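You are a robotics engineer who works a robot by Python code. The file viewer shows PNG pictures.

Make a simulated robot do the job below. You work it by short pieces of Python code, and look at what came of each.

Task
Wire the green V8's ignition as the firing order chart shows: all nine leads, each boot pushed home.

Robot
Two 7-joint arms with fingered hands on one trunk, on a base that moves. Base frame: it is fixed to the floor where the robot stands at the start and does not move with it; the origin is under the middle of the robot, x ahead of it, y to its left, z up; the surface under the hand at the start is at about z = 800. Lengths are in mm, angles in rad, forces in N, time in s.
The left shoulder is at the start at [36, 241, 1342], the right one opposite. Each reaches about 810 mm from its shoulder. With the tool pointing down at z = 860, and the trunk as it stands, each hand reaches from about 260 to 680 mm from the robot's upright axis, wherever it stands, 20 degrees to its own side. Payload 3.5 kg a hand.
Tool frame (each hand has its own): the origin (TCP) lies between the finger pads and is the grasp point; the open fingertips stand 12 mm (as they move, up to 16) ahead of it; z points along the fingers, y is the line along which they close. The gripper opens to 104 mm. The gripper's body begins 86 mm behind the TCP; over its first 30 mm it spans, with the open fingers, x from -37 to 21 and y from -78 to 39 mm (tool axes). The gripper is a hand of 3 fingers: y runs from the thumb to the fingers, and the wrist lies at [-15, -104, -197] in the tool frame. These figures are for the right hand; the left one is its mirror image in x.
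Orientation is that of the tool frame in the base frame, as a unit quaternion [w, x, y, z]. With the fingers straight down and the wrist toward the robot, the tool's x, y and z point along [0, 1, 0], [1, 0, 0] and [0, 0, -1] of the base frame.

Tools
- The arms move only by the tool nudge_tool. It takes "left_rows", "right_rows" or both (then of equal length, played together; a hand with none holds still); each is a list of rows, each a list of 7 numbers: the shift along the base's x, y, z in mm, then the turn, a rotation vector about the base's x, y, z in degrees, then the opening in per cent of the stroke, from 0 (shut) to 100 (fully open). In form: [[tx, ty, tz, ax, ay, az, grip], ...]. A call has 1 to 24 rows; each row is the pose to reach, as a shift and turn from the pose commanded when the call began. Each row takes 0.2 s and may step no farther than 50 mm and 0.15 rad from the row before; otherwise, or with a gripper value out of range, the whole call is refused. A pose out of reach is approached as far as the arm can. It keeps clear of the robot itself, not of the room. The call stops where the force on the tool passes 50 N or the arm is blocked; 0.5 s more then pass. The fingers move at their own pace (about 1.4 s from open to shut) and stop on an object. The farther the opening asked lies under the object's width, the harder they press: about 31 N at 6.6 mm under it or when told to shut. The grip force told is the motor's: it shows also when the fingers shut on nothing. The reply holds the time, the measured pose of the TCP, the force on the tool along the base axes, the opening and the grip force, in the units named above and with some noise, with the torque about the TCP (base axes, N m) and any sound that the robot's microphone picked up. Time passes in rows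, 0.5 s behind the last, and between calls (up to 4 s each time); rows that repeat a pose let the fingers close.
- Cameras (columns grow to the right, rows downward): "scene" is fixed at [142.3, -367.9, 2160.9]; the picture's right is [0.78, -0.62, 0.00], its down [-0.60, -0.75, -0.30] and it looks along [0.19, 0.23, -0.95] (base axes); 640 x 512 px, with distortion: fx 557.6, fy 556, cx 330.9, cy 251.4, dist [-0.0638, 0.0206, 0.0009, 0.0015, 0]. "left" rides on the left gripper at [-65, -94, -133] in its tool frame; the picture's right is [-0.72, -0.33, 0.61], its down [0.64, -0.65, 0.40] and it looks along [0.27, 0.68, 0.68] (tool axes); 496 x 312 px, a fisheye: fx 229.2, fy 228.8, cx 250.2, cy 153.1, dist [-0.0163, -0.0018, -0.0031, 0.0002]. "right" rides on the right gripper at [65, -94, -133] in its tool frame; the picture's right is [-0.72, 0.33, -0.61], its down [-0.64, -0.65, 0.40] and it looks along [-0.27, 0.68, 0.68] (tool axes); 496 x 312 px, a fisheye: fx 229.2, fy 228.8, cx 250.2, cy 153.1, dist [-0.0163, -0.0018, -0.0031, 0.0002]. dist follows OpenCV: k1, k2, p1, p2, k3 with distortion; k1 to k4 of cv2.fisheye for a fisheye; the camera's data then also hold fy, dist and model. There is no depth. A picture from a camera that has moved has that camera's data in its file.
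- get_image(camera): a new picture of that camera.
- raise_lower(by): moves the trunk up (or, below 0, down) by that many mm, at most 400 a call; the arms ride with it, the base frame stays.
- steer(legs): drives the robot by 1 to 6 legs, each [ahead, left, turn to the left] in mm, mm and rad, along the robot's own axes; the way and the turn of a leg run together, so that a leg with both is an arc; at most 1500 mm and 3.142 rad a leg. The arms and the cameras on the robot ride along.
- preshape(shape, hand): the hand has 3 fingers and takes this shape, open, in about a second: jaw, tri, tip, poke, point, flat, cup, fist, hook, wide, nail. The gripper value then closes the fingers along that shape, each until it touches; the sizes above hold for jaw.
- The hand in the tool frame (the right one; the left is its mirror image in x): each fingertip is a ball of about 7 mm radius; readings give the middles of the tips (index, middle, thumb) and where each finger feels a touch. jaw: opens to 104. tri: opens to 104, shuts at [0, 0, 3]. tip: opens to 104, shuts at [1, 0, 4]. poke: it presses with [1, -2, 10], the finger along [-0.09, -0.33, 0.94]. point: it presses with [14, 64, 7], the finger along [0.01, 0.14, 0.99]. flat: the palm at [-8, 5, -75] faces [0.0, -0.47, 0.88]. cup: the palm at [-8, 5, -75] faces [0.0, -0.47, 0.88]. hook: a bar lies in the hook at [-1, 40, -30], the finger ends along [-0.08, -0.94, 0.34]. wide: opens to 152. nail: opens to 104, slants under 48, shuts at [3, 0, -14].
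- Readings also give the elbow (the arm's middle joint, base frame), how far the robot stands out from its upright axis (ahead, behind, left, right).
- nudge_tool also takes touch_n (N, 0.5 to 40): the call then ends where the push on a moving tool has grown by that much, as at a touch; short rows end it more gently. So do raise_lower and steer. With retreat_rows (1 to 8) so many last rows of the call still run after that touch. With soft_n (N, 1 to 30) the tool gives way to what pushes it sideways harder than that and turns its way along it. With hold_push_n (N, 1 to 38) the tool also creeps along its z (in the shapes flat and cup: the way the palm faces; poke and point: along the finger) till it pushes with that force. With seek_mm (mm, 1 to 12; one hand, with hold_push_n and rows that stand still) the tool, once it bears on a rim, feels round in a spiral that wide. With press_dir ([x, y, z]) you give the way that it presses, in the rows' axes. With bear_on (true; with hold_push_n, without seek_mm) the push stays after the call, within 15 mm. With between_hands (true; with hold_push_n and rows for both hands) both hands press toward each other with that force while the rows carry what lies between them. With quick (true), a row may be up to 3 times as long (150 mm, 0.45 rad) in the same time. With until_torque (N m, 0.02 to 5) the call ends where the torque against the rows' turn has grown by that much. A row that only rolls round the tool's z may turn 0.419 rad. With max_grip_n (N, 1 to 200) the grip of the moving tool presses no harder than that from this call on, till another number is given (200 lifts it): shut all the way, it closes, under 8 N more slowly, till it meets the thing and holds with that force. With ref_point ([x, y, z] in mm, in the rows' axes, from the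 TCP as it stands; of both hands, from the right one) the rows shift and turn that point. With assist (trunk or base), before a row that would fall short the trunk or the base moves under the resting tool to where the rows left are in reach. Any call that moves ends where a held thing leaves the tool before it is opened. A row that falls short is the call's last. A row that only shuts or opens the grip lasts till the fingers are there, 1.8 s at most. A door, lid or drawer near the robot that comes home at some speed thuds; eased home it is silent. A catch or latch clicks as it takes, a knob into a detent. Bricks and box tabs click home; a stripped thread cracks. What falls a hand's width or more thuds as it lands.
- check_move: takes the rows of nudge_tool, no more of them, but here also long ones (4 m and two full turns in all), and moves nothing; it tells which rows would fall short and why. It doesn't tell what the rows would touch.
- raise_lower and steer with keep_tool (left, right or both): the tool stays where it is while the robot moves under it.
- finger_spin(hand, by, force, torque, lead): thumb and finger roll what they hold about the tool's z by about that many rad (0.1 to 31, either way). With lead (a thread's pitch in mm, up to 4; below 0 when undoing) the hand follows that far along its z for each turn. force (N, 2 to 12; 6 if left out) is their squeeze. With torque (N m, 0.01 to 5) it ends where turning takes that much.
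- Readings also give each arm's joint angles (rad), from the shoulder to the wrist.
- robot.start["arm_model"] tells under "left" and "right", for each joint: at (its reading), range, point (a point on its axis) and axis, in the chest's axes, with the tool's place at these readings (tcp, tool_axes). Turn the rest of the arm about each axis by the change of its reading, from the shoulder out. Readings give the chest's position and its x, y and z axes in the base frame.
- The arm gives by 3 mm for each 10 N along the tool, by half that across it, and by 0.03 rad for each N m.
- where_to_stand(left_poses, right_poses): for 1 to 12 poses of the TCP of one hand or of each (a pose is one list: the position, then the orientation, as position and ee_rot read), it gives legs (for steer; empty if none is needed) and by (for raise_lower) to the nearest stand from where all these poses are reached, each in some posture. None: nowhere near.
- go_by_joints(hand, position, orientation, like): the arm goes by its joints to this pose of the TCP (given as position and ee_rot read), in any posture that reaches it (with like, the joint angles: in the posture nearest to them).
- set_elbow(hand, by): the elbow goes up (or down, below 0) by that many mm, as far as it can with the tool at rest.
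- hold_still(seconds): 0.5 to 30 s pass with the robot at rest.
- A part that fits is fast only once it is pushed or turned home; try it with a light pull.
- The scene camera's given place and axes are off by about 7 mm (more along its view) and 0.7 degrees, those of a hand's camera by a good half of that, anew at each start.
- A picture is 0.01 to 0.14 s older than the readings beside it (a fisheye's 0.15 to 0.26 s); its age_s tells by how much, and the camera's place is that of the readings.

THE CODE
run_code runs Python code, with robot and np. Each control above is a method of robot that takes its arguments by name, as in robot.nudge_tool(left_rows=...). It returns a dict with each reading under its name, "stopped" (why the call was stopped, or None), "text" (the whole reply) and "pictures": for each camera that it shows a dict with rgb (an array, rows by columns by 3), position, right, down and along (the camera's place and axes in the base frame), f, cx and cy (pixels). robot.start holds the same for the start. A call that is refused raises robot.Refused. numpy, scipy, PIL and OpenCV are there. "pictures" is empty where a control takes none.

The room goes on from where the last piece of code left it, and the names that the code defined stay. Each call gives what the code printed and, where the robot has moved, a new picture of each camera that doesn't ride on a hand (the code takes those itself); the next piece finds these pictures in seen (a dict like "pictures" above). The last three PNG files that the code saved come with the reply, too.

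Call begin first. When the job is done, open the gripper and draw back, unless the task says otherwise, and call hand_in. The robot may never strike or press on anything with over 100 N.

Request:
begin()

```text
The code runs in /workdir/runs/start0.
time_s: 0.0
left_position: [391.0, 122.4, 1074.0]
left_ee_rot: [0.0, 0.707, 0.707, 0.0]
left_contact_force: [-0.2, -0.1, 0.7]
left_wrist_torque: [-0.03, 0.02, -0.02]
left_grip_width: 103.5
left_grip_force: 0.2
left_shape: jaw
left_fingertips: [[-6.1, 58.1, 3.2], [11.2, 58.1, 3.6], [-0.1, -58.5, 1.1]]
left_joint angles: [0.304, 0.033, -0.445, 2.342, -0.147, -1.974, 0.37]
left_elbow: [137.7, 234.9, 1056.1]
right_position: [414.5, -185.1, 1073.9]
right_ee_rot: [0.0, 0.708, 0.706, 0.0]
right_contact_force: [0.1, 0.1, 1.0]
right_wrist_torque: [-0.02, -0.01, -0.01]
right_grip_width: 103.9
right_grip_force: 0.0
right_shape: jaw
right_fingertips: [[6.6, 57.4, 2.9], [-11.3, 59.3, 4.2], [0.4, -59.1, 1.9]]
right_joint angles: [0.295, 0.047, -0.182, 2.313, -0.028, -1.915, 0.176]
right_elbow: [136.9, -252.1, 1057.6]
trunk travel left (down, up): [-437.0, 317.0]
robot x, y, heading: [-0.4, 2.1, 0.002]
stands out: [492.0, 240.0, 305.0, 303.0]
chest position: [13.8, -0.8, 1342.9]
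chest axes: [[0.999, 0.0, -0.0443], [0.0, 1.0, 0.0], [0.0443, 0.0, 0.999]]
at 0 s; pictures: scene
```

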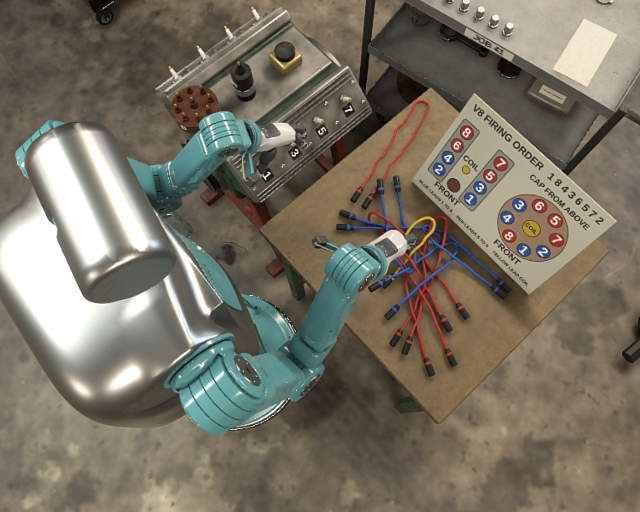

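```python
import numpy as np, cv2
from PIL import Image
print(robot.start.keys())
print(robot.start['text'])
print(robot.start['arm_model'])
p=robot.start['pictures']['scene']
print({k:v for k,v in p.items() if k!='rgb'})
def save(name,rgb,scale=1,box=None):
    im=Image.fromarray(np.asarray(rgb).astype(np.uint8))
    if box: im=im.crop(box)
    im=im.resize((int(im.width*scale),int(im.height*scale)),Image.LANCZOS)
    im.save(name)
save('s1.png',p['rgb'],4,(300,80,640,420))
L=robot.get_image(camera='left'); R=robot.get_image(camera='right')
print(L['text'])
print({k:v for k,v in L['pictures']['left'].items() if k!='rgb'})
save('l.png',L['pictures']['left']['rgb'],2.5)
save('r.png',R['pictures']['right']['rgb'],2.5)
```

```text
dict_keys(['stopped', 'text', 'time_s', 'left_position', 'left_ee_rot', 'left_contact_force', 'left_wrist_torque', 'left_grip_width', 'left_grip_force', 'left_shape', 'left_fingertips', 'left_joint angles', 'left_elbow', 'right_position', 'right_ee_rot', 'right_contact_force', 'right_wrist_torque', 'right_grip_width', 'right_grip_force', 'right_shape', 'right_fingertips', 'right_joint angles', 'right_elbow', 'trunk travel left (down, up)', 'robot x, y, heading', 'stands out', 'chest position', 'chest axes', 'pictures', 'arm_model'])
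time_s: 0.0
left_position: [391.0, 122.4, 1074.0]
left_ee_rot: [0.0, 0.707, 0.707, 0.0]
left_contact_force: [-0.2, -0.1, 0.7]
left_wrist_torque: [-0.03, 0.02, -0.02]
left_grip_width: 103.5
left_grip_force: 0.2
left_shape: jaw
left_fingertips: [[-6.1, 58.1, 3.2], [11.2, 58.1, 3.6], [-0.1, -58.5, 1.1]]
left_joint angles: [0.304, 0.033, -0.445, 2.342, -0.147, -1.974, 0.37]
left_elbow: [137.7, 234.9, 1056.1]
right_position: [414.5, -185.1, 1073.9]
right_ee_rot: [0.0, 0.708, 0.706, 0.0]
right_contact_force: [0.1, 0.1, 1.0]
right_wrist_torque: [-0.02, -0.01, -0.01]
right_grip_width: 103.9
right_grip_force: 0.0
right_shape: jaw
right_fingertips: [[6.6, 57.4, 2.9], [-11.3, 59.3, 4.2], [0.4, -59.1, 1.9]]
right_joint angles: [0.295, 0.047, -0.182, 2.313, -0.028, -1.915, 0.176]
right_elbow: [136.9, -252.1, 1057.6]
trunk travel left (down, up): [-437.0, 317.0]
robot x, y, heading: [-0.4, 2.1, 0.002]
stands out: [492.0, 240.0, 305.0, 303.0]
chest position: [13.8, -0.8, 1342.9]
chest axes: [[0.999, 0.0, -0.0443], [0.0, 1.0, 0.0], [0.0443, 0.0, 0.999]]
{'left': {'at': [0.30439, 0.03386, -0.44488, 2.34223, -0.14573, -1.97414, 0.36931], 'range': [[-1.15192, 2.96706], [-0.40143, 2.56563], [-2.56563, 2.56563], [0.03491, 2.51327], [-2.86234, 2.86234], [-2.00713, 2.00713], [-3.00197, 3.00197]], 'point': [[20.0, 173.5, 0.0], [20.0, 240.5, 0.0], [47.1, 243.6, -86.3], [135.2, 238.4, -280.2], [195.4, 200.9, -219.1], [273.3, 138.0, -58.4], [308.4, 138.0, -100.8]], 'axis': [[0.0, -1.0, 0.0], [0.954, 0.0, 0.2997], [-0.2996, -0.0338, 0.9535], [-0.4015, -0.9021, -0.1581], [-0.4117, 0.332, -0.8487], [-0.2784, -0.9326, -0.2298], [-0.6366, 0.0, 0.7712]], 'slides': [False, False, False, False, False, False, False], 'tcp': [386.4, 122.9, -250.9], 'tool_axes': [[0.0, 1.0, 0.0001], [0.999, 0.0, 0.0442], [0.0442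, 0.0001, -0.999]]}, 'right': {'at': [0.29426, 0.04712, -0.18186, 2.31308, -0.02845, -1.91532, 0.17593], 'range': [[-1.15192, 2.96706], [-0.40143, 2.56563], [-2.56563, 2.56563], [0.03491, 2.51327], [-2.86234, 2.86234], [-2.00713, 2.00713], [-3.00197, 3.00197]], 'point': [[20.0, -173.5, 0.0], [20.0, -240.5, 0.0], [46.2, -244.8, -86.5], [134.5, -249.5, -280.3], [203.5, -232.3, -219.4], [298.1, -201.1, -58.4], [333.1, -201.1, -100.9]], 'axis': [[0.0, -1.0, 0.0], [-0.957, 0.0, -0.2901], [0.2898, -0.0471, -0.9559], [0.1596, -0.9824, 0.0968], [0.4996, 0.165, 0.8504], [0.1354, -0.9845, 0.1114], [0.6366, 0.0003, -0.7712]], 'slides': [False, False, False, False, False, False, False], 'tcp': [411.1, -185.9, -250.9], 'tool_axes': [[-0.0004, 1.0, 0.0], [0.999, 0.0004, 0.0443], [0.0443, 0.0, -0.999]]}}
{'position': array([ 142.3, -367.9, 2160.9]), 'right': array([ 0.7814, -0.624 ,  0.    ]), 'down': array([-0.5951, -0.7452, -0.3007]), 'along': array([ 0.1877,  0.235 , -0.9537]), 'f': 557.6, 'cx': 330.9, 'cy': 251.4, 'fy': 556.0, 'dist': array([-0.0638,  0.0206,  0.0009,  0.0015,  0.    ]), 'model': 'radial', 'age_s': 0.096}
taken
{'position': array([ 295.4,   57.9, 1207.4]), 'right': array([-0.327 , -0.7191, -0.6132]), 'down': array([-0.6532,  0.6409, -0.4033]), 'along': array([ 0.683 ,  0.2686, -0.6792]), 'f': 229.2, 'cx': 250.2, 'cy': 153.1, 'fy': 228.8, 'dist': array([-0.0163, -0.0018, -0.0031,  0.0002]), 'model': 'fisheye', 'age_s': 0.21}
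at 0 s; pictures: s1.png, l.png, r.png
```

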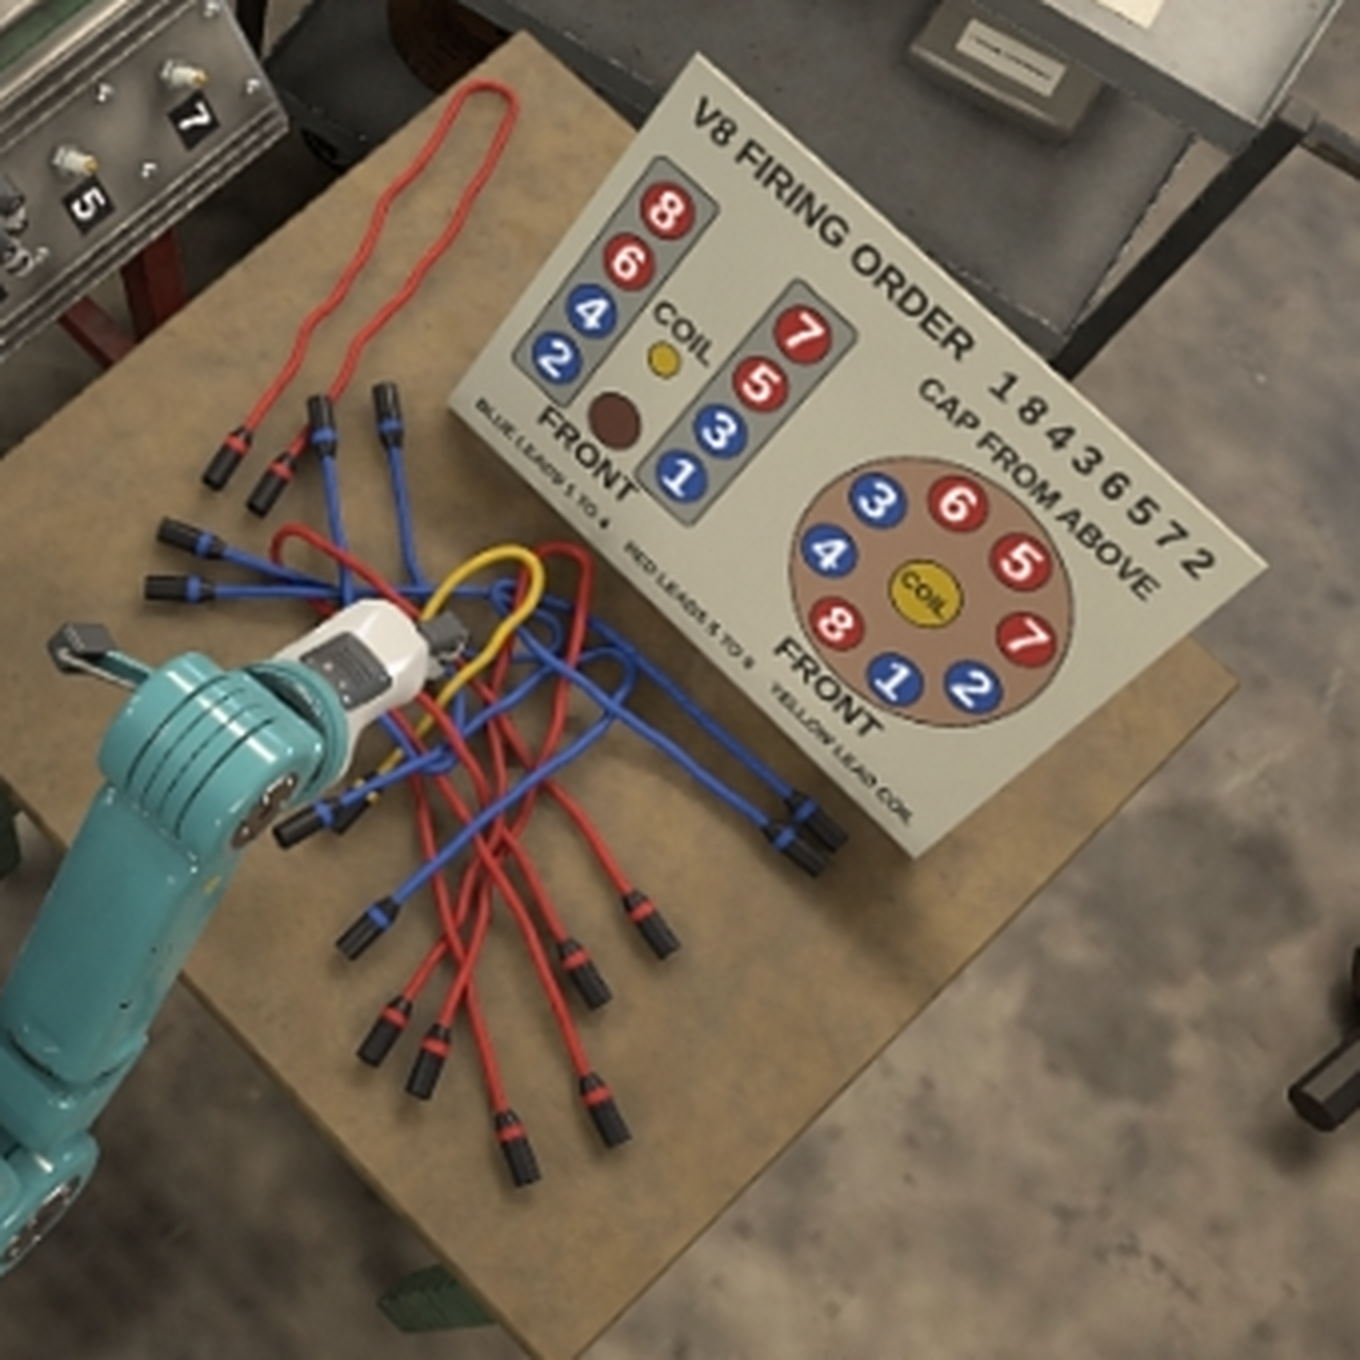

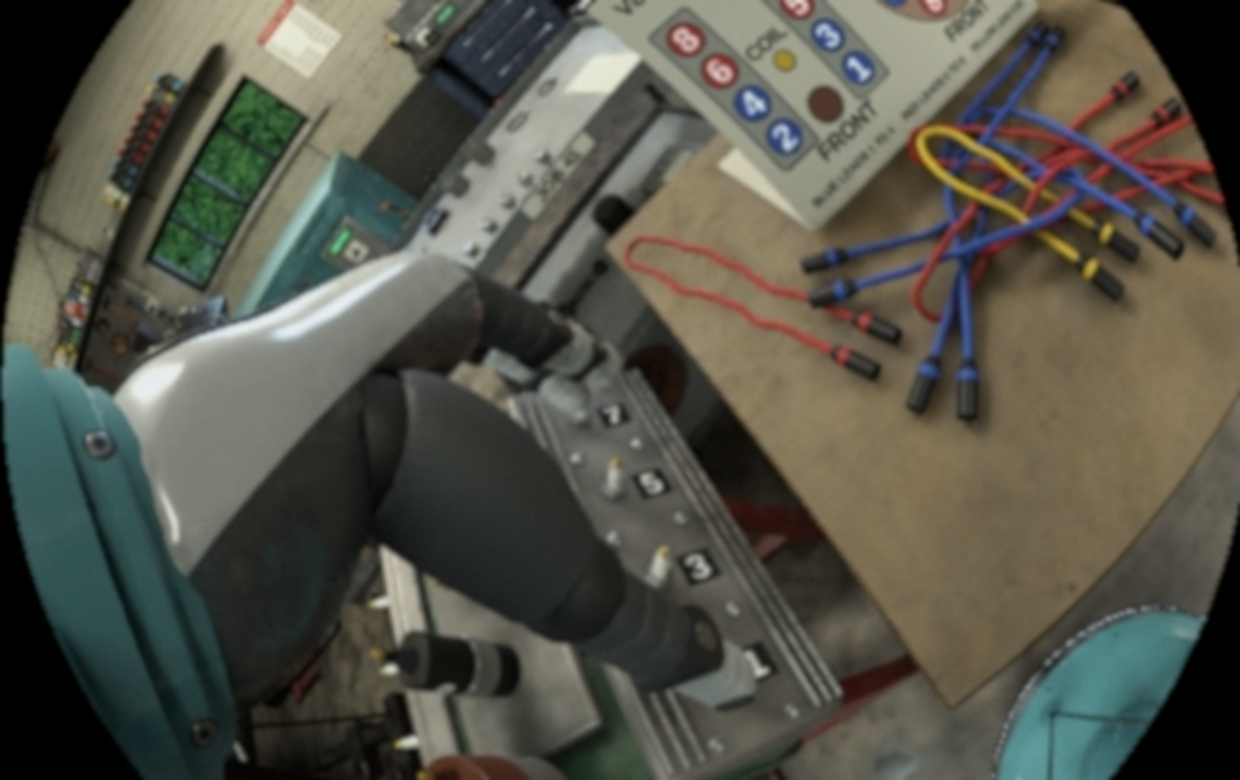

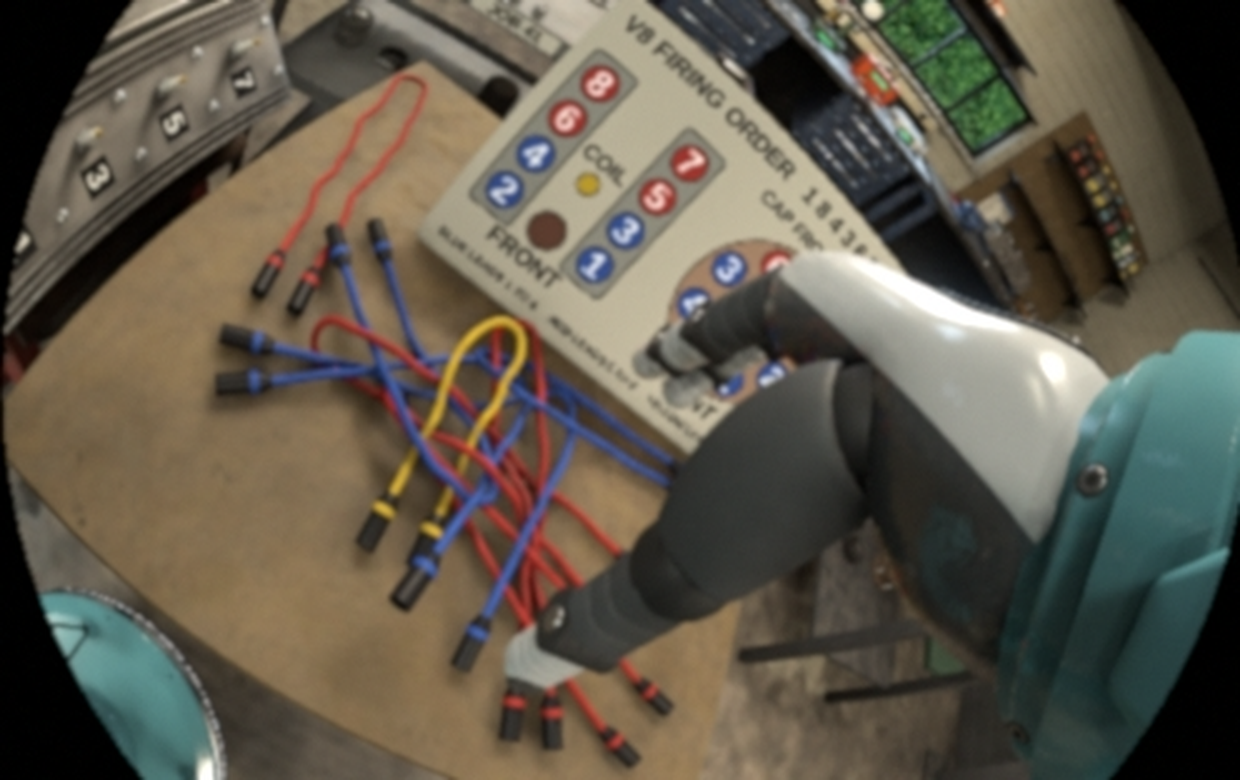

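```python
save('s1.png',p['rgb'],6,(140,0,380,220))
import time
```

```text
at 0 s; pictures: s1.png
```

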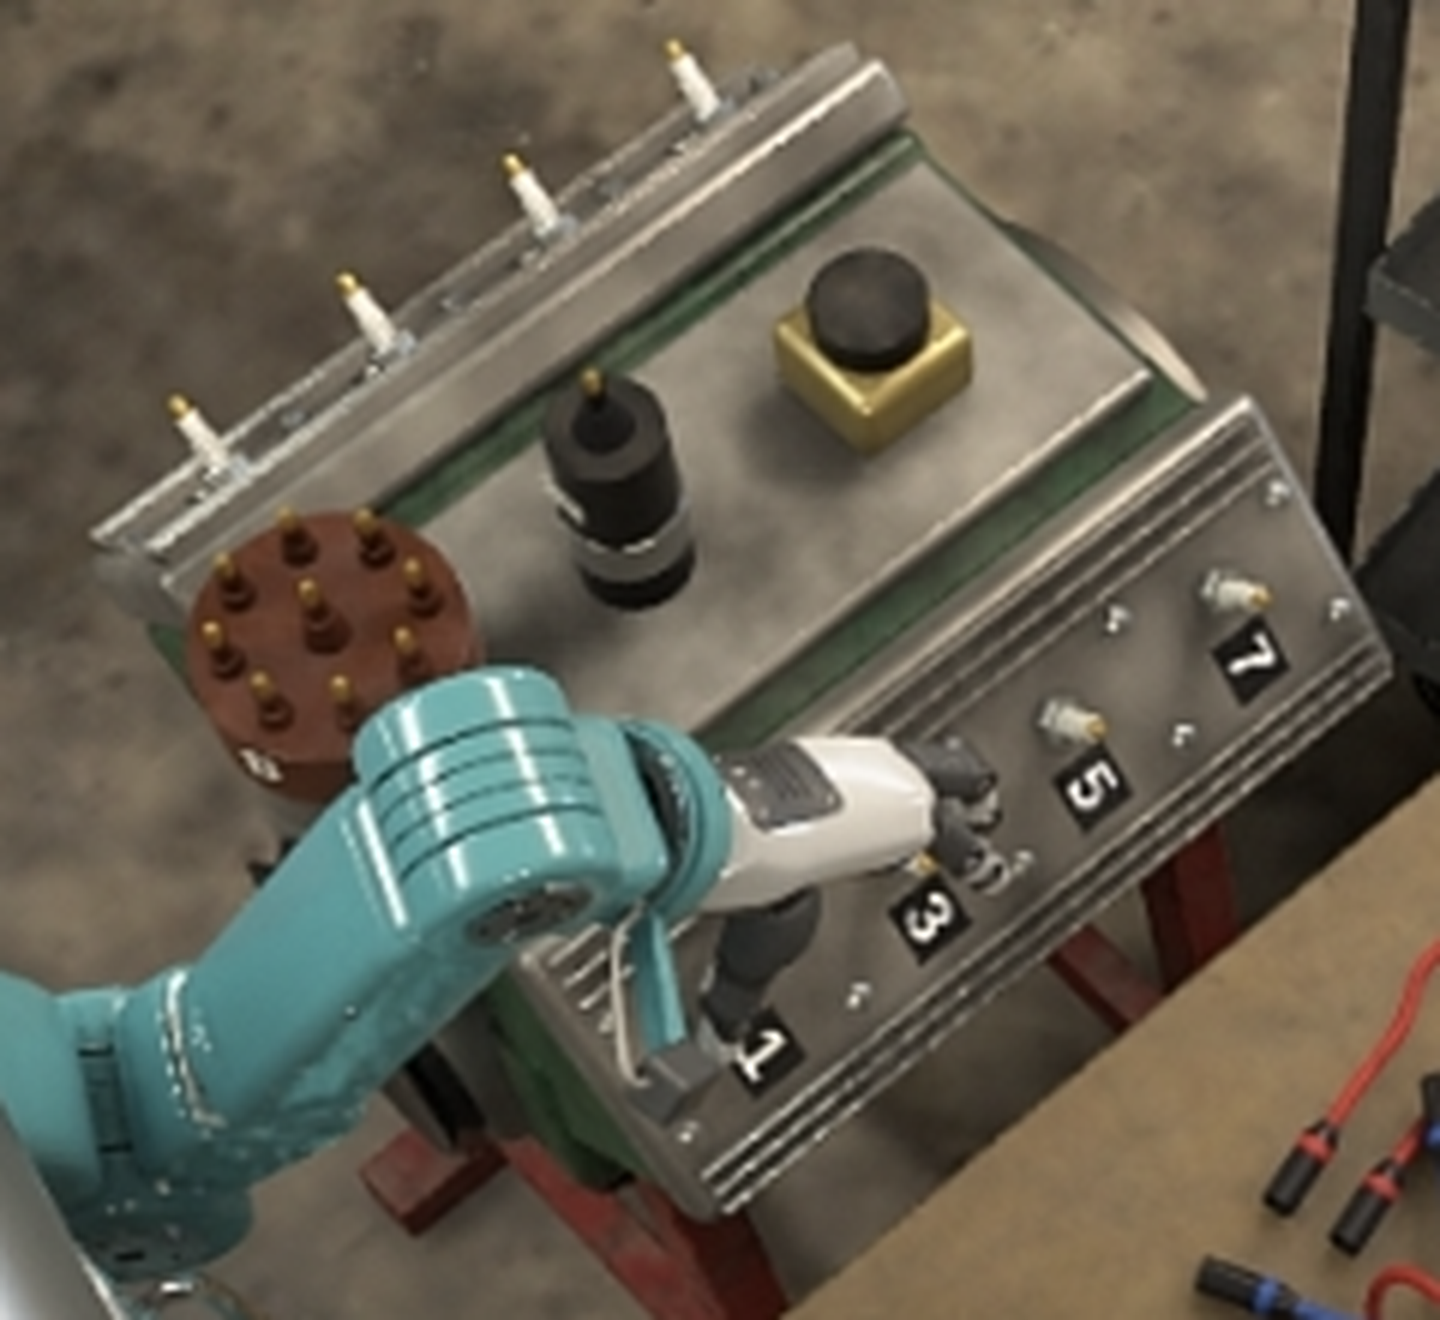

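```python
lib = r'''
import numpy as np, cv2, pickle, os
from PIL import Image, ImageDraw
from scipy.spatial.transform import Rotation as Rot
from scipy.optimize import least_squares
np.set_printoptions(precision=2,suppress=True,linewidth=160)
def A(*a): return np.array(a if len(a)>1 else a[0],float)
def unit(v):
    v=np.asarray(v,float); return v/np.linalg.norm(v)
def q2R(q): return Rot.from_quat([q[1],q[2],q[3],q[0]]).as_matrix()
def R2q(R):
    q=Rot.from_matrix(R).as_quat(); return [float(q[3]),float(q[0]),float(q[1]),float(q[2])]
def rv(v,deg=True): return Rot.from_rotvec(np.radians(v) if deg else v).as_matrix()
def camR(p):
    M=np.array([p['right'],p['down'],p['along']]).T
    u,s,vt=np.linalg.svd(M); return u@vt
def K(p): return np.array([[p['f'],0,p['cx']],[0,p['fy'],p['cy']],[0,0,1.]])
def proj(p,X):
    X=np.atleast_2d(np.asarray(X,float)); c=(X-p['position'])@camR(p)
    d=p['dist']
    if p['model']=='fisheye':
        r=np.hypot(c[:,0],c[:,1]); th=np.arctan2(r,c[:,2]); t2=th*th
        td=th*(1+d[0]*t2+d[1]*t2**2+d[2]*t2**3+d[3]*t2**4); s=td/np.maximum(r,1e-9)
        x=c[:,0]*s; y=c[:,1]*s
    else:
        a=c[:,0]/c[:,2]; b=c[:,1]/c[:,2]; r2=a*a+b*b; k=1+d[0]*r2+d[1]*r2*r2+d[4]*r2**3
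        x=a*k+2*d[2]*a*b+d[3]*(r2+2*a*a); y=b*k+d[2]*(r2+2*b*b)+2*d[3]*a*b
    return np.stack([p['f']*x+p['cx'],p['fy']*y+p['cy']],1)
def ray(p,uv):
    d=p['dist']; x=(uv[0]-p['cx'])/p['f']; y=(uv[1]-p['cy'])/p['fy']
    if p['model']=='fisheye':
        td=np.hypot(x,y); th=td
        for i in range(20):
            t2=th*th; th=td/(1+d[0]*t2+d[1]*t2**2+d[2]*t2**3+d[3]*t2**4)
        c=np.array([x/max(td,1e-9)*np.sin(th),y/max(td,1e-9)*np.sin(th),np.cos(th)])
    else:
        u=cv2.undistortPoints(np.array([[uv]],float),K(p),np.array(d))[0,0]; c=unit([u[0],u[1],1])
    return camR(p)@c
def onz(p,uv,z):
    r=ray(p,uv); return p['position']+r*(z-p['position'][2])/r[2]
def tri(obs):
    M=np.zeros((3,3)); b=np.zeros(3)
    for p,uv in obs:
        r=ray(p,uv); P=np.eye(3)-np.outer(r,r); M+=P; b+=P@p['position']
    X=np.linalg.solve(M,b)
    X=least_squares(lambda X:np.concatenate([proj(p,X)[0]-uv for p,uv in obs]),X).x
    return X,np.array([proj(p,X)[0]-uv for p,uv in obs])
def save(name,rgb,scale=1,box=None,grid=0,marks=None,gamma=1.0):
    a=np.asarray(rgb).astype(np.uint8)
    if gamma!=1: a=(255*(a/255.)**gamma).astype(np.uint8)
    im=Image.fromarray(a)
    if box is None: box=(0,0,im.width,im.height)
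    box=tuple(int(b) for b in box)
    im=im.crop(box)
    im=im.resize((int(im.width*scale),int(im.height*scale)),Image.BICUBIC)
    d=ImageDraw.Draw(im)
    T=lambda u,v:((u-box[0]+.5)*scale,(v-box[1]+.5)*scale)
    if grid:
        for u in range(-(-box[0]//grid)*grid,box[2],grid):
            x,_=T(u,0); d.line([(x,0),(x,8)],fill=(255,255,0)); d.text((x+2,8),str(u),fill=(255,255,0))
            for v in range(-(-box[1]//grid)*grid,box[3],grid):
                x,y=T(u,v); d.point([(x,y),(x+1,y),(x-1,y),(x,y+1),(x,y-1)],fill=(0,255,255))
        for v in range(-(-box[1]//grid)*grid,box[3],grid):
            _,y=T(0,v); d.line([(0,y),(8,y)],fill=(255,255,0)); d.text((10,y-5),str(v),fill=(255,255,0))
    if marks is not None:
        for m in marks:
            x,y=T(m[0],m[1]); d.ellipse([x-3,y-3,x+3,y+3],outline=(0,255,0))
            if len(m)>2: d.text((x+5,y-5),str(m[2]),fill=(0,255,0))
    if name: im.save(name)
    return im
'''
open('lib.py','w').write(lib); exec(lib)
S0=robot.start['pictures']['scene']; L0=L['pictures']['left']; R0=R['pictures']['right']
def s6(x,y): return (140+x/6-.5,y/6-.5)
def h25(x,y): return (x/2.5-.5,y/2.5-.5)
def s4(x,y): return (300+x/4-.5,80+y/4-.5)
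print('plug5',tri([(S0,s6(1097,727)),(L0,h25(617,463)),(R0,h25(188,82))]))
print('plug3',tri([(S0,s6(925,862)),(L0,h25(665,552)),(R0,h25(103,133))]))
print('coil',tri([(S0,s6(592,378)),(L0,h25(378,655))]))
print('plug2',tri([(S0,s6(178,403)),(L0,h25(393,746))]))
print('plug4',tri([(S0,s6(346,280)),(L0,h25(378,672))]))
print('table corner',tri([(S0,s4(522,33)),(L0,h25(607,243)),(R0,h25(422,63))]))
print('table corner',tri([(S0,(260,198)),(L0,h25(955,707))]))
for uv in [(260,198),(430,88),(609,251),(438,423)]: print(onz(S0,uv,800))
print('boot',tri([(S0,s4(212,488)),(L0,h25(878,371)),(R0,h25(258,297))]))
print('boot',tri([(S0,s4(146,588)),(L0,h25(967,418)),(R0,h25(217,383))]))
print('band',tri([(S0,s4(193,590)),(L0,h25(967,377)),(R0,h25(256,381))]))
print('chart',tri([(S0,s4(449,408)),(L0,h25(812,229)),(R0,h25(420,240))]))
```

```text
plug5 (array([622.99, 265.73, 815.44]), array([[ 1.39,  2.09],
       [-2.86,  0.57],
       [-0.1 ,  0.9 ]]))
plug3 (array([515.99, 258.48, 815.4 ]), array([[ 0.63,  3.14],
       [-3.98, -0.08],
       [ 0.34,  1.59]]))
coil (array([507.26, 480.41, 953.99]), array([[-2.14,  0.28],
       [ 0.51, -1.92]]))
plug2 (array([419.97, 651.77, 860.46]), array([[11.28, -6.44],
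       [ 1.05, 14.12]]))
plug4 (array([509.45, 634.75, 880.5 ]), array([[11.68, -3.54],
       [-1.71, 13.33]]))
table corner (array([936.82, 168.28, 792.51]), array([[ 1.28,  2.71],
       [-2.5 ,  2.31],
       [ 1.13, -0.97]]))
table corner (array([ 293.16,   68.08, 1134.04]), array([[-6.34,  0.51],
       [-0.06, -1.01]]))
[356.23 200.57 800.  ]
[935.09 173.69 800.  ]
[ 974.44 -481.39  800.  ]
[ 342.14 -520.13  800.  ]
boot (array([527.23,  26.73, 808.72]), array([[-0.71,  5.39],
       [-3.11, -0.2 ],
       [ 0.37, -1.07]]))
boot (array([447.64,  -1.68, 814.78]), array([[-1.17,  5.5 ],
       [-3.41, -1.86],
       [-1.15, -0.46]]))
band (array([470.41, -22.15, 815.77]), array([[-0.96,  5.53],
       [-3.1 , -1.43],
       [-0.91, -0.89]]))
chart (array([695.53, -24.67, 800.24]), array([[ 1.06,  4.09],
       [-1.42,  0.91],
       [-0.24, -2.44]]))
at 0 s; pictures: none, as the robot has not moved
```

```python
lib2 = r'''
G={'st':None,'grip':{'left':100,'right':100}}
PICS={}
def upd(r):
    if 'left_position' in r: G['st']=r
    return r
def pose(h):
    s=G['st']; return A(s[h+'_position']),q2R(s[h+'_ee_rot'])
def brief(r=None,hs=('left','right')):
    r=r or G['st']
    for h in hs:
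        print(h[0].upper(),A(r[h+'_position']),'F',r[h+'_contact_force'],'T',r[h+'_wrist_torque'],'w',r[h+'_grip_width'],'gf',r[h+'_grip_force'],'q',r[h+'_joint angles'])
    ex={k:v for k,v in r.items() if k not in robot.start and k!='text'}
    print('  t',r['time_s'],'stopped',r['stopped'],'base',r.get('robot x, y, heading'),'chest',r.get('chest position'),ex)
def mkrows(h,P,R,g,n,start=None):
    p0,R0=start or pose(h)
    P=p0 if P is None else A(P); R=R0 if R is None else R
    d=P-p0; w=Rot.from_matrix(R@R0.T).as_rotvec()
    return [[*map(float,d*(i+1)/n),*map(float,np.degrees(w)*(i+1)/n),float(g)] for i in range(n)]
def nsteps(h,P,R,step,astep):
    p0,R0=pose(h)
    d=0 if P is None else np.linalg.norm(A(P)-p0); w=0 if R is None else np.linalg.norm(Rot.from_matrix(R@R0.T).as_rotvec())
    return max(1,int(np.ceil(d/step)),int(np.ceil(w/astep)))
def move(tg,step=30,astep=0.12,hold=0,quiet=True,**kw):
    # tg: {hand:(P,R)} or {hand:(P,R,grip)}
    for it in range(8):
        n=max(nsteps(h,t[0],t[1],step,astep) for h,t in tg.items())
        args={}
        for h,t in tg.items():
            if len(t)>2 and t[2] is not None: G['grip'][h]=t[2]
            rows=mkrows(h,t[0],t[1],G['grip'][h],n)[:24-hold]
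            args[h+'_rows']=rows+[rows[-1]]*hold
        r=upd(robot.nudge_tool(**args,**kw))
        if r['stopped'] or n<=24-hold: break
    if r['stopped']: print('STOPPED:',r['stopped'])
    for h,t in tg.items():
        p,Rr=pose(h)
        e=0 if t[0] is None else np.linalg.norm(p-t[0]); a=0 if t[1] is None else np.degrees(np.linalg.norm(Rot.from_matrix(Rr@t[1].T).as_rotvec()))
        if e>4 or a>2: print('  off',h,round(e,1),'mm',round(a,1),'deg')
    if not quiet: brief(r,tuple(tg))
    return r
def go(h,P=None,R=None,g=None,**kw): return move({h:(None if P is None else A(P),R,g)},**kw)
def rel(h,d,g=None,n=None,step=30,hold=0,w=(0,0,0),**kw):
    if g is not None: G['grip'][h]=g
    d=A(d); w=A(w); n=n or max(1,int(np.ceil(np.linalg.norm(d)/step)),int(np.ceil(np.linalg.norm(w)/7)))
    rows=[[*map(float,d*(i+1)/n),*map(float,w*(i+1)/n),float(G['grip'][h])] for i in range(n)]
    r=upd(robot.nudge_tool(**{h+'_rows':rows+[rows[-1]]*hold},**kw))
    if r['stopped']: print('STOPPED:',r['stopped'])
    return r
def still(s=0.5): return upd(robot.hold_still(seconds=s))
def snap(cam,key=None):
    r=robot.get_image(camera=cam); p=dict(r['pictures'][cam]); p['cam']=cam
    p['st']={k:v for k,v in G['st'].items() if k not in('pictures','text')}
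    key=key or 'p%d'%len(PICS); PICS[key]=p; p['key']=key
    return p
def chk(h,P,R):
    rows=mkrows(h,P,R,G['grip'][h],4)
    return robot.check_move(**{h+'_rows':rows})['text']
RD=q2R([0,0.70710678,0.70710678,0])
CAMT={'left':(A(-65,-94,-133),A([-0.7191,-0.327,0.6132]),A([0.6409,-0.6532,0.4033]),A([0.2686,0.683,0.6792])),
      'right':(A(65,-94,-133),A([-0.7191,0.327,-0.6132]),A([-0.6409,-0.6532,0.4033]),A([-0.2686,0.683,0.6792]))}
'''
open('lib2.py','w').write(lib2); exec(lib2)
G['st']=robot.start
PICS['S0']=S0;PICS['L0']=L0;PICS['R0']=R0
r=go('left',(330,330,1130),RD,quiet=False)
print(r['text'])
p1=snap('left'); save('l.png',p1['rgb'],3,grid=20)
```

```text
off left 139.5 mm 0.0 deg
L [ 369.1  200.6 1095.6] F [-0.3, 0.4, 0.1] T [-0.01, 0.05, -0.02] w 103.5 gf 0.0 q [1.014, 1.018, -1.152, 2.513, 0.67, -1.616, 1.332]
  t 2.6 stopped None base [-0.4, 2.1, 0.002] chest [16.6, -0.2, 1342.7] {'left hand out of reach, approached as far as the arm can': 'row 4 (row 4: joint 4 at its end (1 is at the shoulder); short by 29.0 mm and 0.0 rad)', "left joints allow a turn about the tool's z of": [4.363, -1.396]}
time_s: 2.6
left_position: [369.1, 200.6, 1095.6]
left_ee_rot: [0.0, 0.707, 0.707, 0.0]
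left_contact_force: [-0.3, 0.4, 0.1]
left_wrist_torque: [-0.01, 0.05, -0.02]
left_grip_width: 103.5
left_grip_force: 0.0
left_shape: jaw
left_fingertips: [[-6.1, 58.1, 3.2], [11.2, 58.1, 3.6], [-0.1, -58.5, 1.1]]
left_joint angles: [1.014, 1.018, -1.152, 2.513, 0.67, -1.616, 1.332]
left_elbow: [193.7, 486.3, 1247.5]
left hand out of reach, approached as far as the arm can: row 4 (row 4: joint 4 at its end (1 is at the shoulder); short by 29.0 mm and 0.0 rad)
right_position: [414.7, -185.5, 1073.6]
right_ee_rot: [0.0, 0.708, 0.706, 0.0]
right_contact_force: [0.1, -0.3, -0.4]
right_wrist_torque: [-0.04, 0.01, 0.01]
right_grip_width: 103.9
right_grip_force: 0.0
right_shape: jaw
right_fingertips: [[6.6, 57.4, 2.9], [-11.3, 59.3, 4.2], [0.4, -59.1, 1.9]]
right_joint angles: [0.291, 0.047, -0.182, 2.313, -0.028, -1.913, 0.176]
right_elbow: [136.4, -246.8, 1054.2]
left joints allow a turn about the tool's z of: [4.363, -1.396]
trunk travel left (down, up): [-437.0, 317.0]
robot x, y, heading: [-0.4, 2.1, 0.002]
stands out: [492.0, 240.0, 551.0, 304.0]
chest position: [16.6, -0.2, 1342.7]
chest axes: [[0.999, 0.0, -0.0443], [0.0, 1.0, 0.0003], [0.0443, -0.0003, 0.999]]
at 3 s; pictures: scene, l.png
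```

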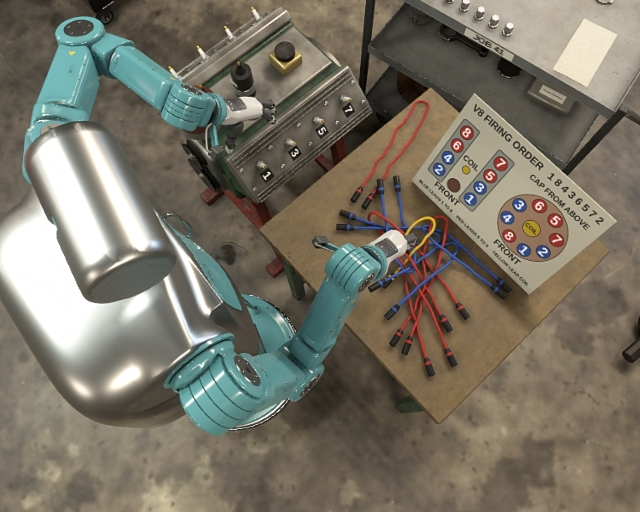

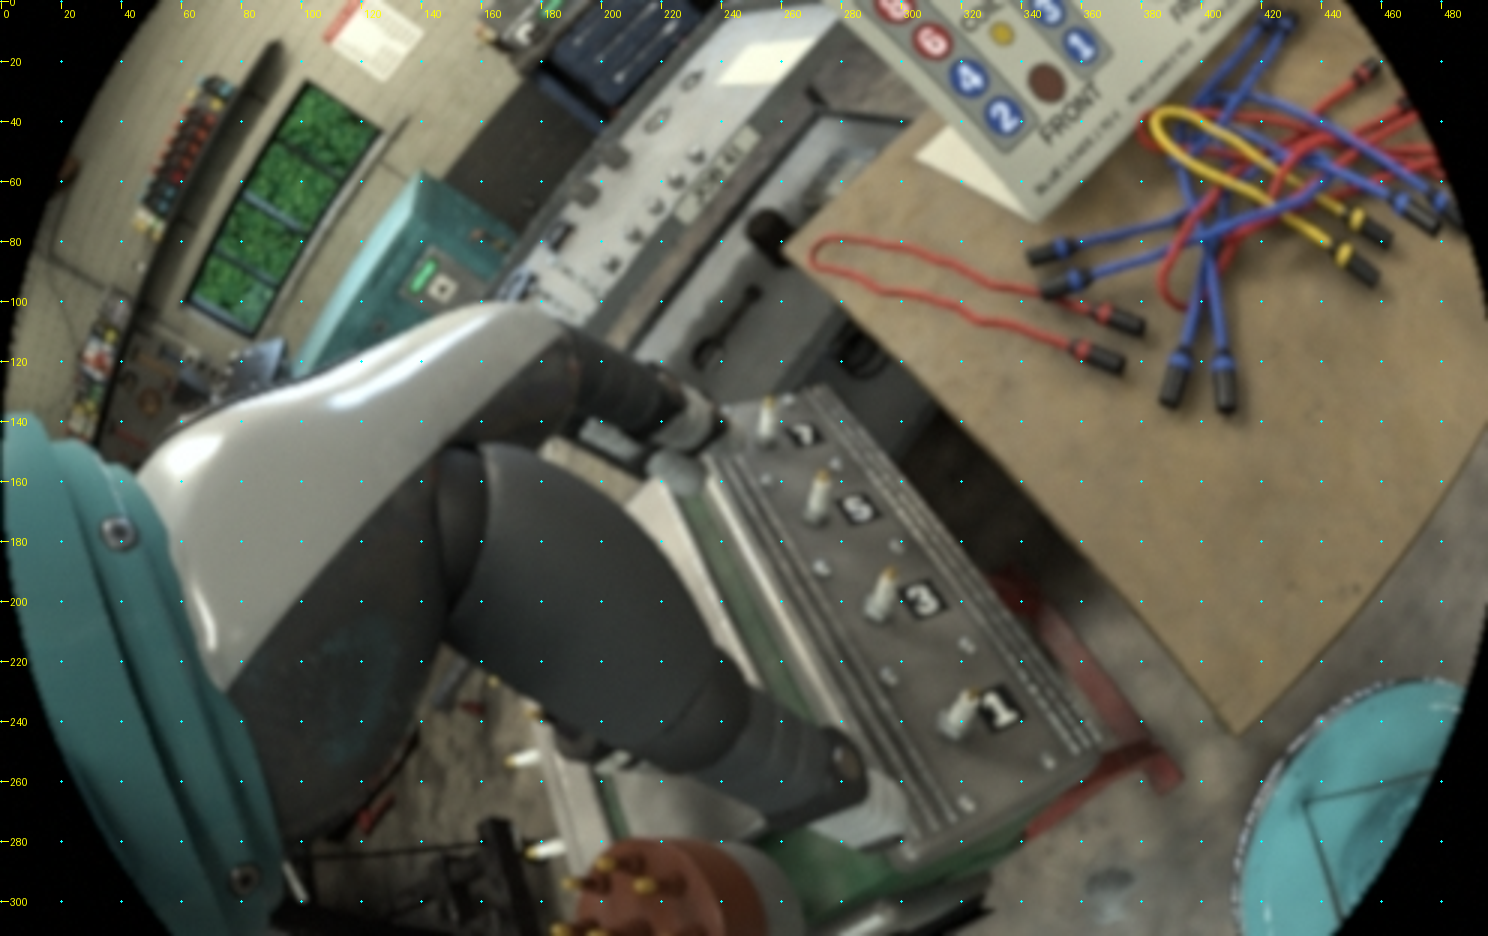

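```python
lib3 = r'''
AM=robot.start['arm_model']
def chestT(s=None):
    s=s or G['st']; M=A(s['chest axes']).T; u,_,vt=np.linalg.svd(M); return A(s['chest position']),u@vt
def _rod(a,t):
    x,y,z=a; Kx=np.array([[0,-z,y],[z,0,-x],[-y,x,0]]); return np.eye(3)+np.sin(t)*Kx+(1-np.cos(t))*Kx@Kx
_AM={h:dict(at=A(AM[h]['at']),pt=A(AM[h]['point']),ax=np.array([unit(a) for a in AM[h]['axis']]),tcp=A(AM[h]['tcp']),R=(lambda u:u[0]@u[2])(np.linalg.svd(A(AM[h]['tool_axes']).T)),rg=A(AM[h]['range'])) for h in AM}
def fk(h,q,ch=None,full=False):
    m=_AM[h]; cp,cR=ch or chestT()
    R=cR.copy(); t=cp.copy(); pts=[]; axs=[]
    for i in range(7):
        pts.append(R@m['pt'][i]+t); axs.append(R@m['ax'][i])
        Ri=_rod(m['ax'][i],q[i]-m['at'][i]); t=t+R@(m['pt'][i]-Ri@m['pt'][i]); R=R@Ri
    P=R@m['tcp']+t; Rt=R@m['R']
    return (P,Rt,np.array(pts),np.array(axs)) if full else (P,Rt)
def ik(h,P,R,q0,ch=None,iters=60,margin=0.03,center=0.0):
    m=_AM[h]; q=A(q0).copy(); lo=m['rg'][:,0]+margin; hi=m['rg'][:,1]-margin; ch=ch or chestT()
    q=np.clip(q,lo,hi)
    for it in range(iters):
        p,Rt,pts,axs=fk(h,q,ch,True)
        e=np.r_[(P-p)/200,Rot.from_matrix(R@Rt.T).as_rotvec()]
        if np.linalg.norm(e)<2e-3 and (center==0 or it>iters-10): break
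        J=np.vstack([np.cross(axs,p-pts).T/200,axs.T])
        free=np.ones(7,bool)
        for k in range(3):
            Jf=J*free; Ji=Jf.T@np.linalg.inv(Jf@Jf.T+1e-3*np.eye(6)); dq=Ji@e
            if center and it<iters-10:
                u=(q-(lo+hi)/2)/((hi-lo)/2); dq=dq+(np.eye(7)-Ji@Jf)@(-center*u**5*free)
            bad=((q+dq<lo)&(q<=lo+1e-6))|((q+dq>hi)&(q>=hi-1e-6))
            if not (bad&free).any(): break
            free&=~bad
        n=np.abs(dq).max()
        if n>0.4: dq*=0.4/n
        q=np.clip(q+dq,lo,hi)
    p,Rt=fk(h,q,ch)
    return q,np.linalg.norm(P-p),np.linalg.norm(Rot.from_matrix(R@Rt.T).as_rotvec())
def jmargin(h,q):
    rg=_AM[h]['rg']; return np.minimum(q-rg[:,0],rg[:,1]-q)
'''
open('lib3.py','w').write(lib3); exec(lib3)
print(fk('left',G['st']['left_joint angles'],full=True))
S1=seen['scene']
save('s1.png',S1['rgb'],6,(150,60,330,300),grid=10)
for uv,z in [((200,197),60),((272,272),60),((297,297),0),((403,410),0),((185,150),600),((185,150),700),((185,150),500)]: print(uv,onz(S1,uv,z))
print(onz(S1,(293,335),200),onz(S1,(293,335),300))
```

```text
(array([ 368.91,  201.01, 1094.16]), array([[-0.,  1., -0.],
       [ 1.,  0., -0.],
       [-0., -0., -1.]]), array([[  36.58,  173.3 , 1341.87],
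       [  36.58,  240.3 , 1341.89],
       [  75.74,  317.35, 1315.04],
       [ 192.19,  483.25, 1249.43],
       [ 234.2 ,  400.02, 1257.88],
       [ 264.82,  216.26, 1291.68],
       [ 297.9 ,  216.18, 1247.69]]), array([[-0.  , -1.  , -0.  ],
       [ 0.57, -0.  ,  0.82],
       [-0.43, -0.85,  0.3 ],
       [-0.23, -0.21, -0.95],
       [-0.16,  0.97, -0.18],
       [-0.78, -0.24, -0.58],
       [-0.6 ,  0.  ,  0.8 ]]))
(200, 197) [282.79 667.87  60.  ]
(272, 272) [322.95 227.31  60.  ]
(297, 297) [343.92  99.91   0.  ]
(403, 410) [ 388.6  -491.86    0.  ]
(185, 150) [300.33 564.4  600.  ]
(185, 150) [290.21 504.67 700.  ]
(185, 150) [310.45 624.13 500.  ]
[230.29 -43.47 200.  ] [225.8  -60.02 300.  ]
at 3 s; pictures: s1.png
```

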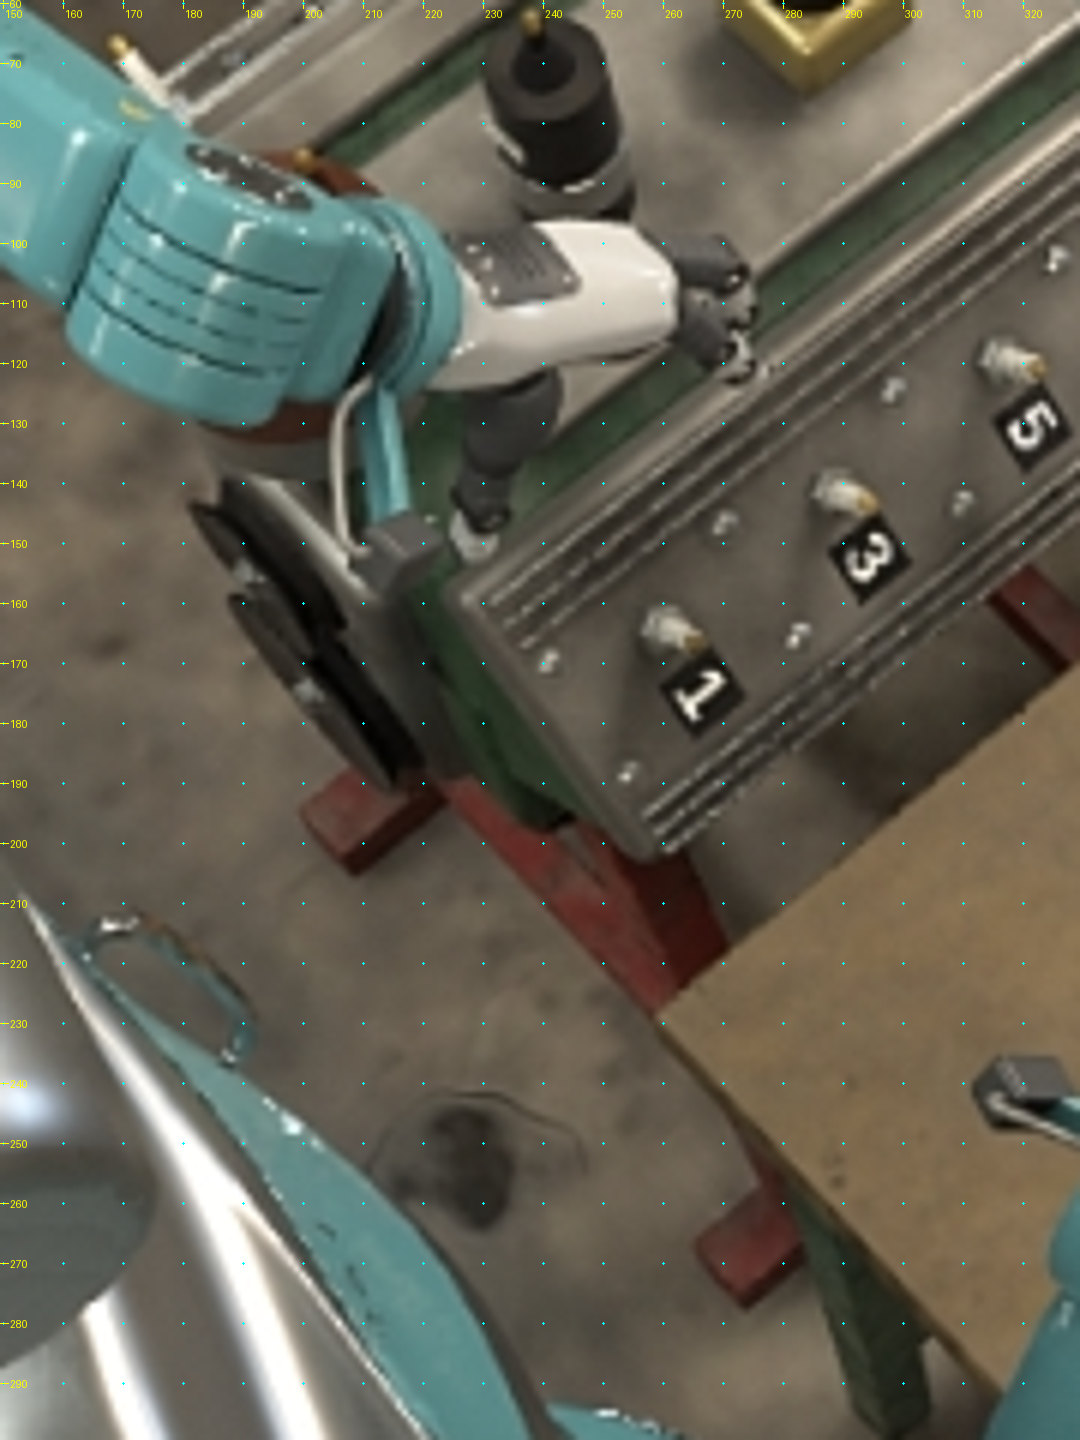

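```python
r=go('left',(430,250,1080),RD,quiet=False)
views=[((480,-200,960),(0,0,0)),((520,-260,950),(0,0,25)),((500,-150,950),(0,0,-25)),((520,-200,1000),(0,-25,0)),((500,-300,930),(20,0,10)),((520,-120,960),(-15,-15,-10))]
ims=[]
for i,(P,w) in enumerate(views):
    go('right',P,rv(w)@RD); still(0.5)
    p=snap('right','rc%d'%i); ims.append(p['rgb']); print(i,pose('right')[0],p['position'])
save('r.png',np.vstack([np.hstack(ims[0:2]),np.hstack(ims[2:4]),np.hstack(ims[4:6])]),1.6)
save('r0.png',ims[0],3.2,grid=20)
```

```text
L [ 428.1  249.2 1077.6] F [0.3, -0.2, 0.0] T [0.0, 0.03, -0.02] w 103.5 gf 0.1 q [0.993, 1.107, -1.117, 2.272, 0.721, -1.361, 1.129]
  t 3.8 stopped None base [-0.4, 2.1, 0.002] chest [16.2, -0.0, 1342.7] {"left joints allow a turn about the tool's z of": [3.84, -1.745]}
0 [ 479.3 -199.3  962.4] [ 385.2 -133.9 1094.6]
1 [ 520.7 -260.4  948.7] [ 408.9 -241.6 1079.9]
2 [ 499.9 -151.3  950.3] [ 441.4  -53.7 1081.6]
3 [ 520.6 -199.5  997.8] [ 379.8 -134.8 1077.6]
4 [ 500.3 -300.8  932.5] [ 402.9 -299.6 1076.9]
5 [ 523.2 -119.3  957.9] [ 415.7   -7.9 1042.3]
at 16 s; pictures: scene, r.png, r0.png
```

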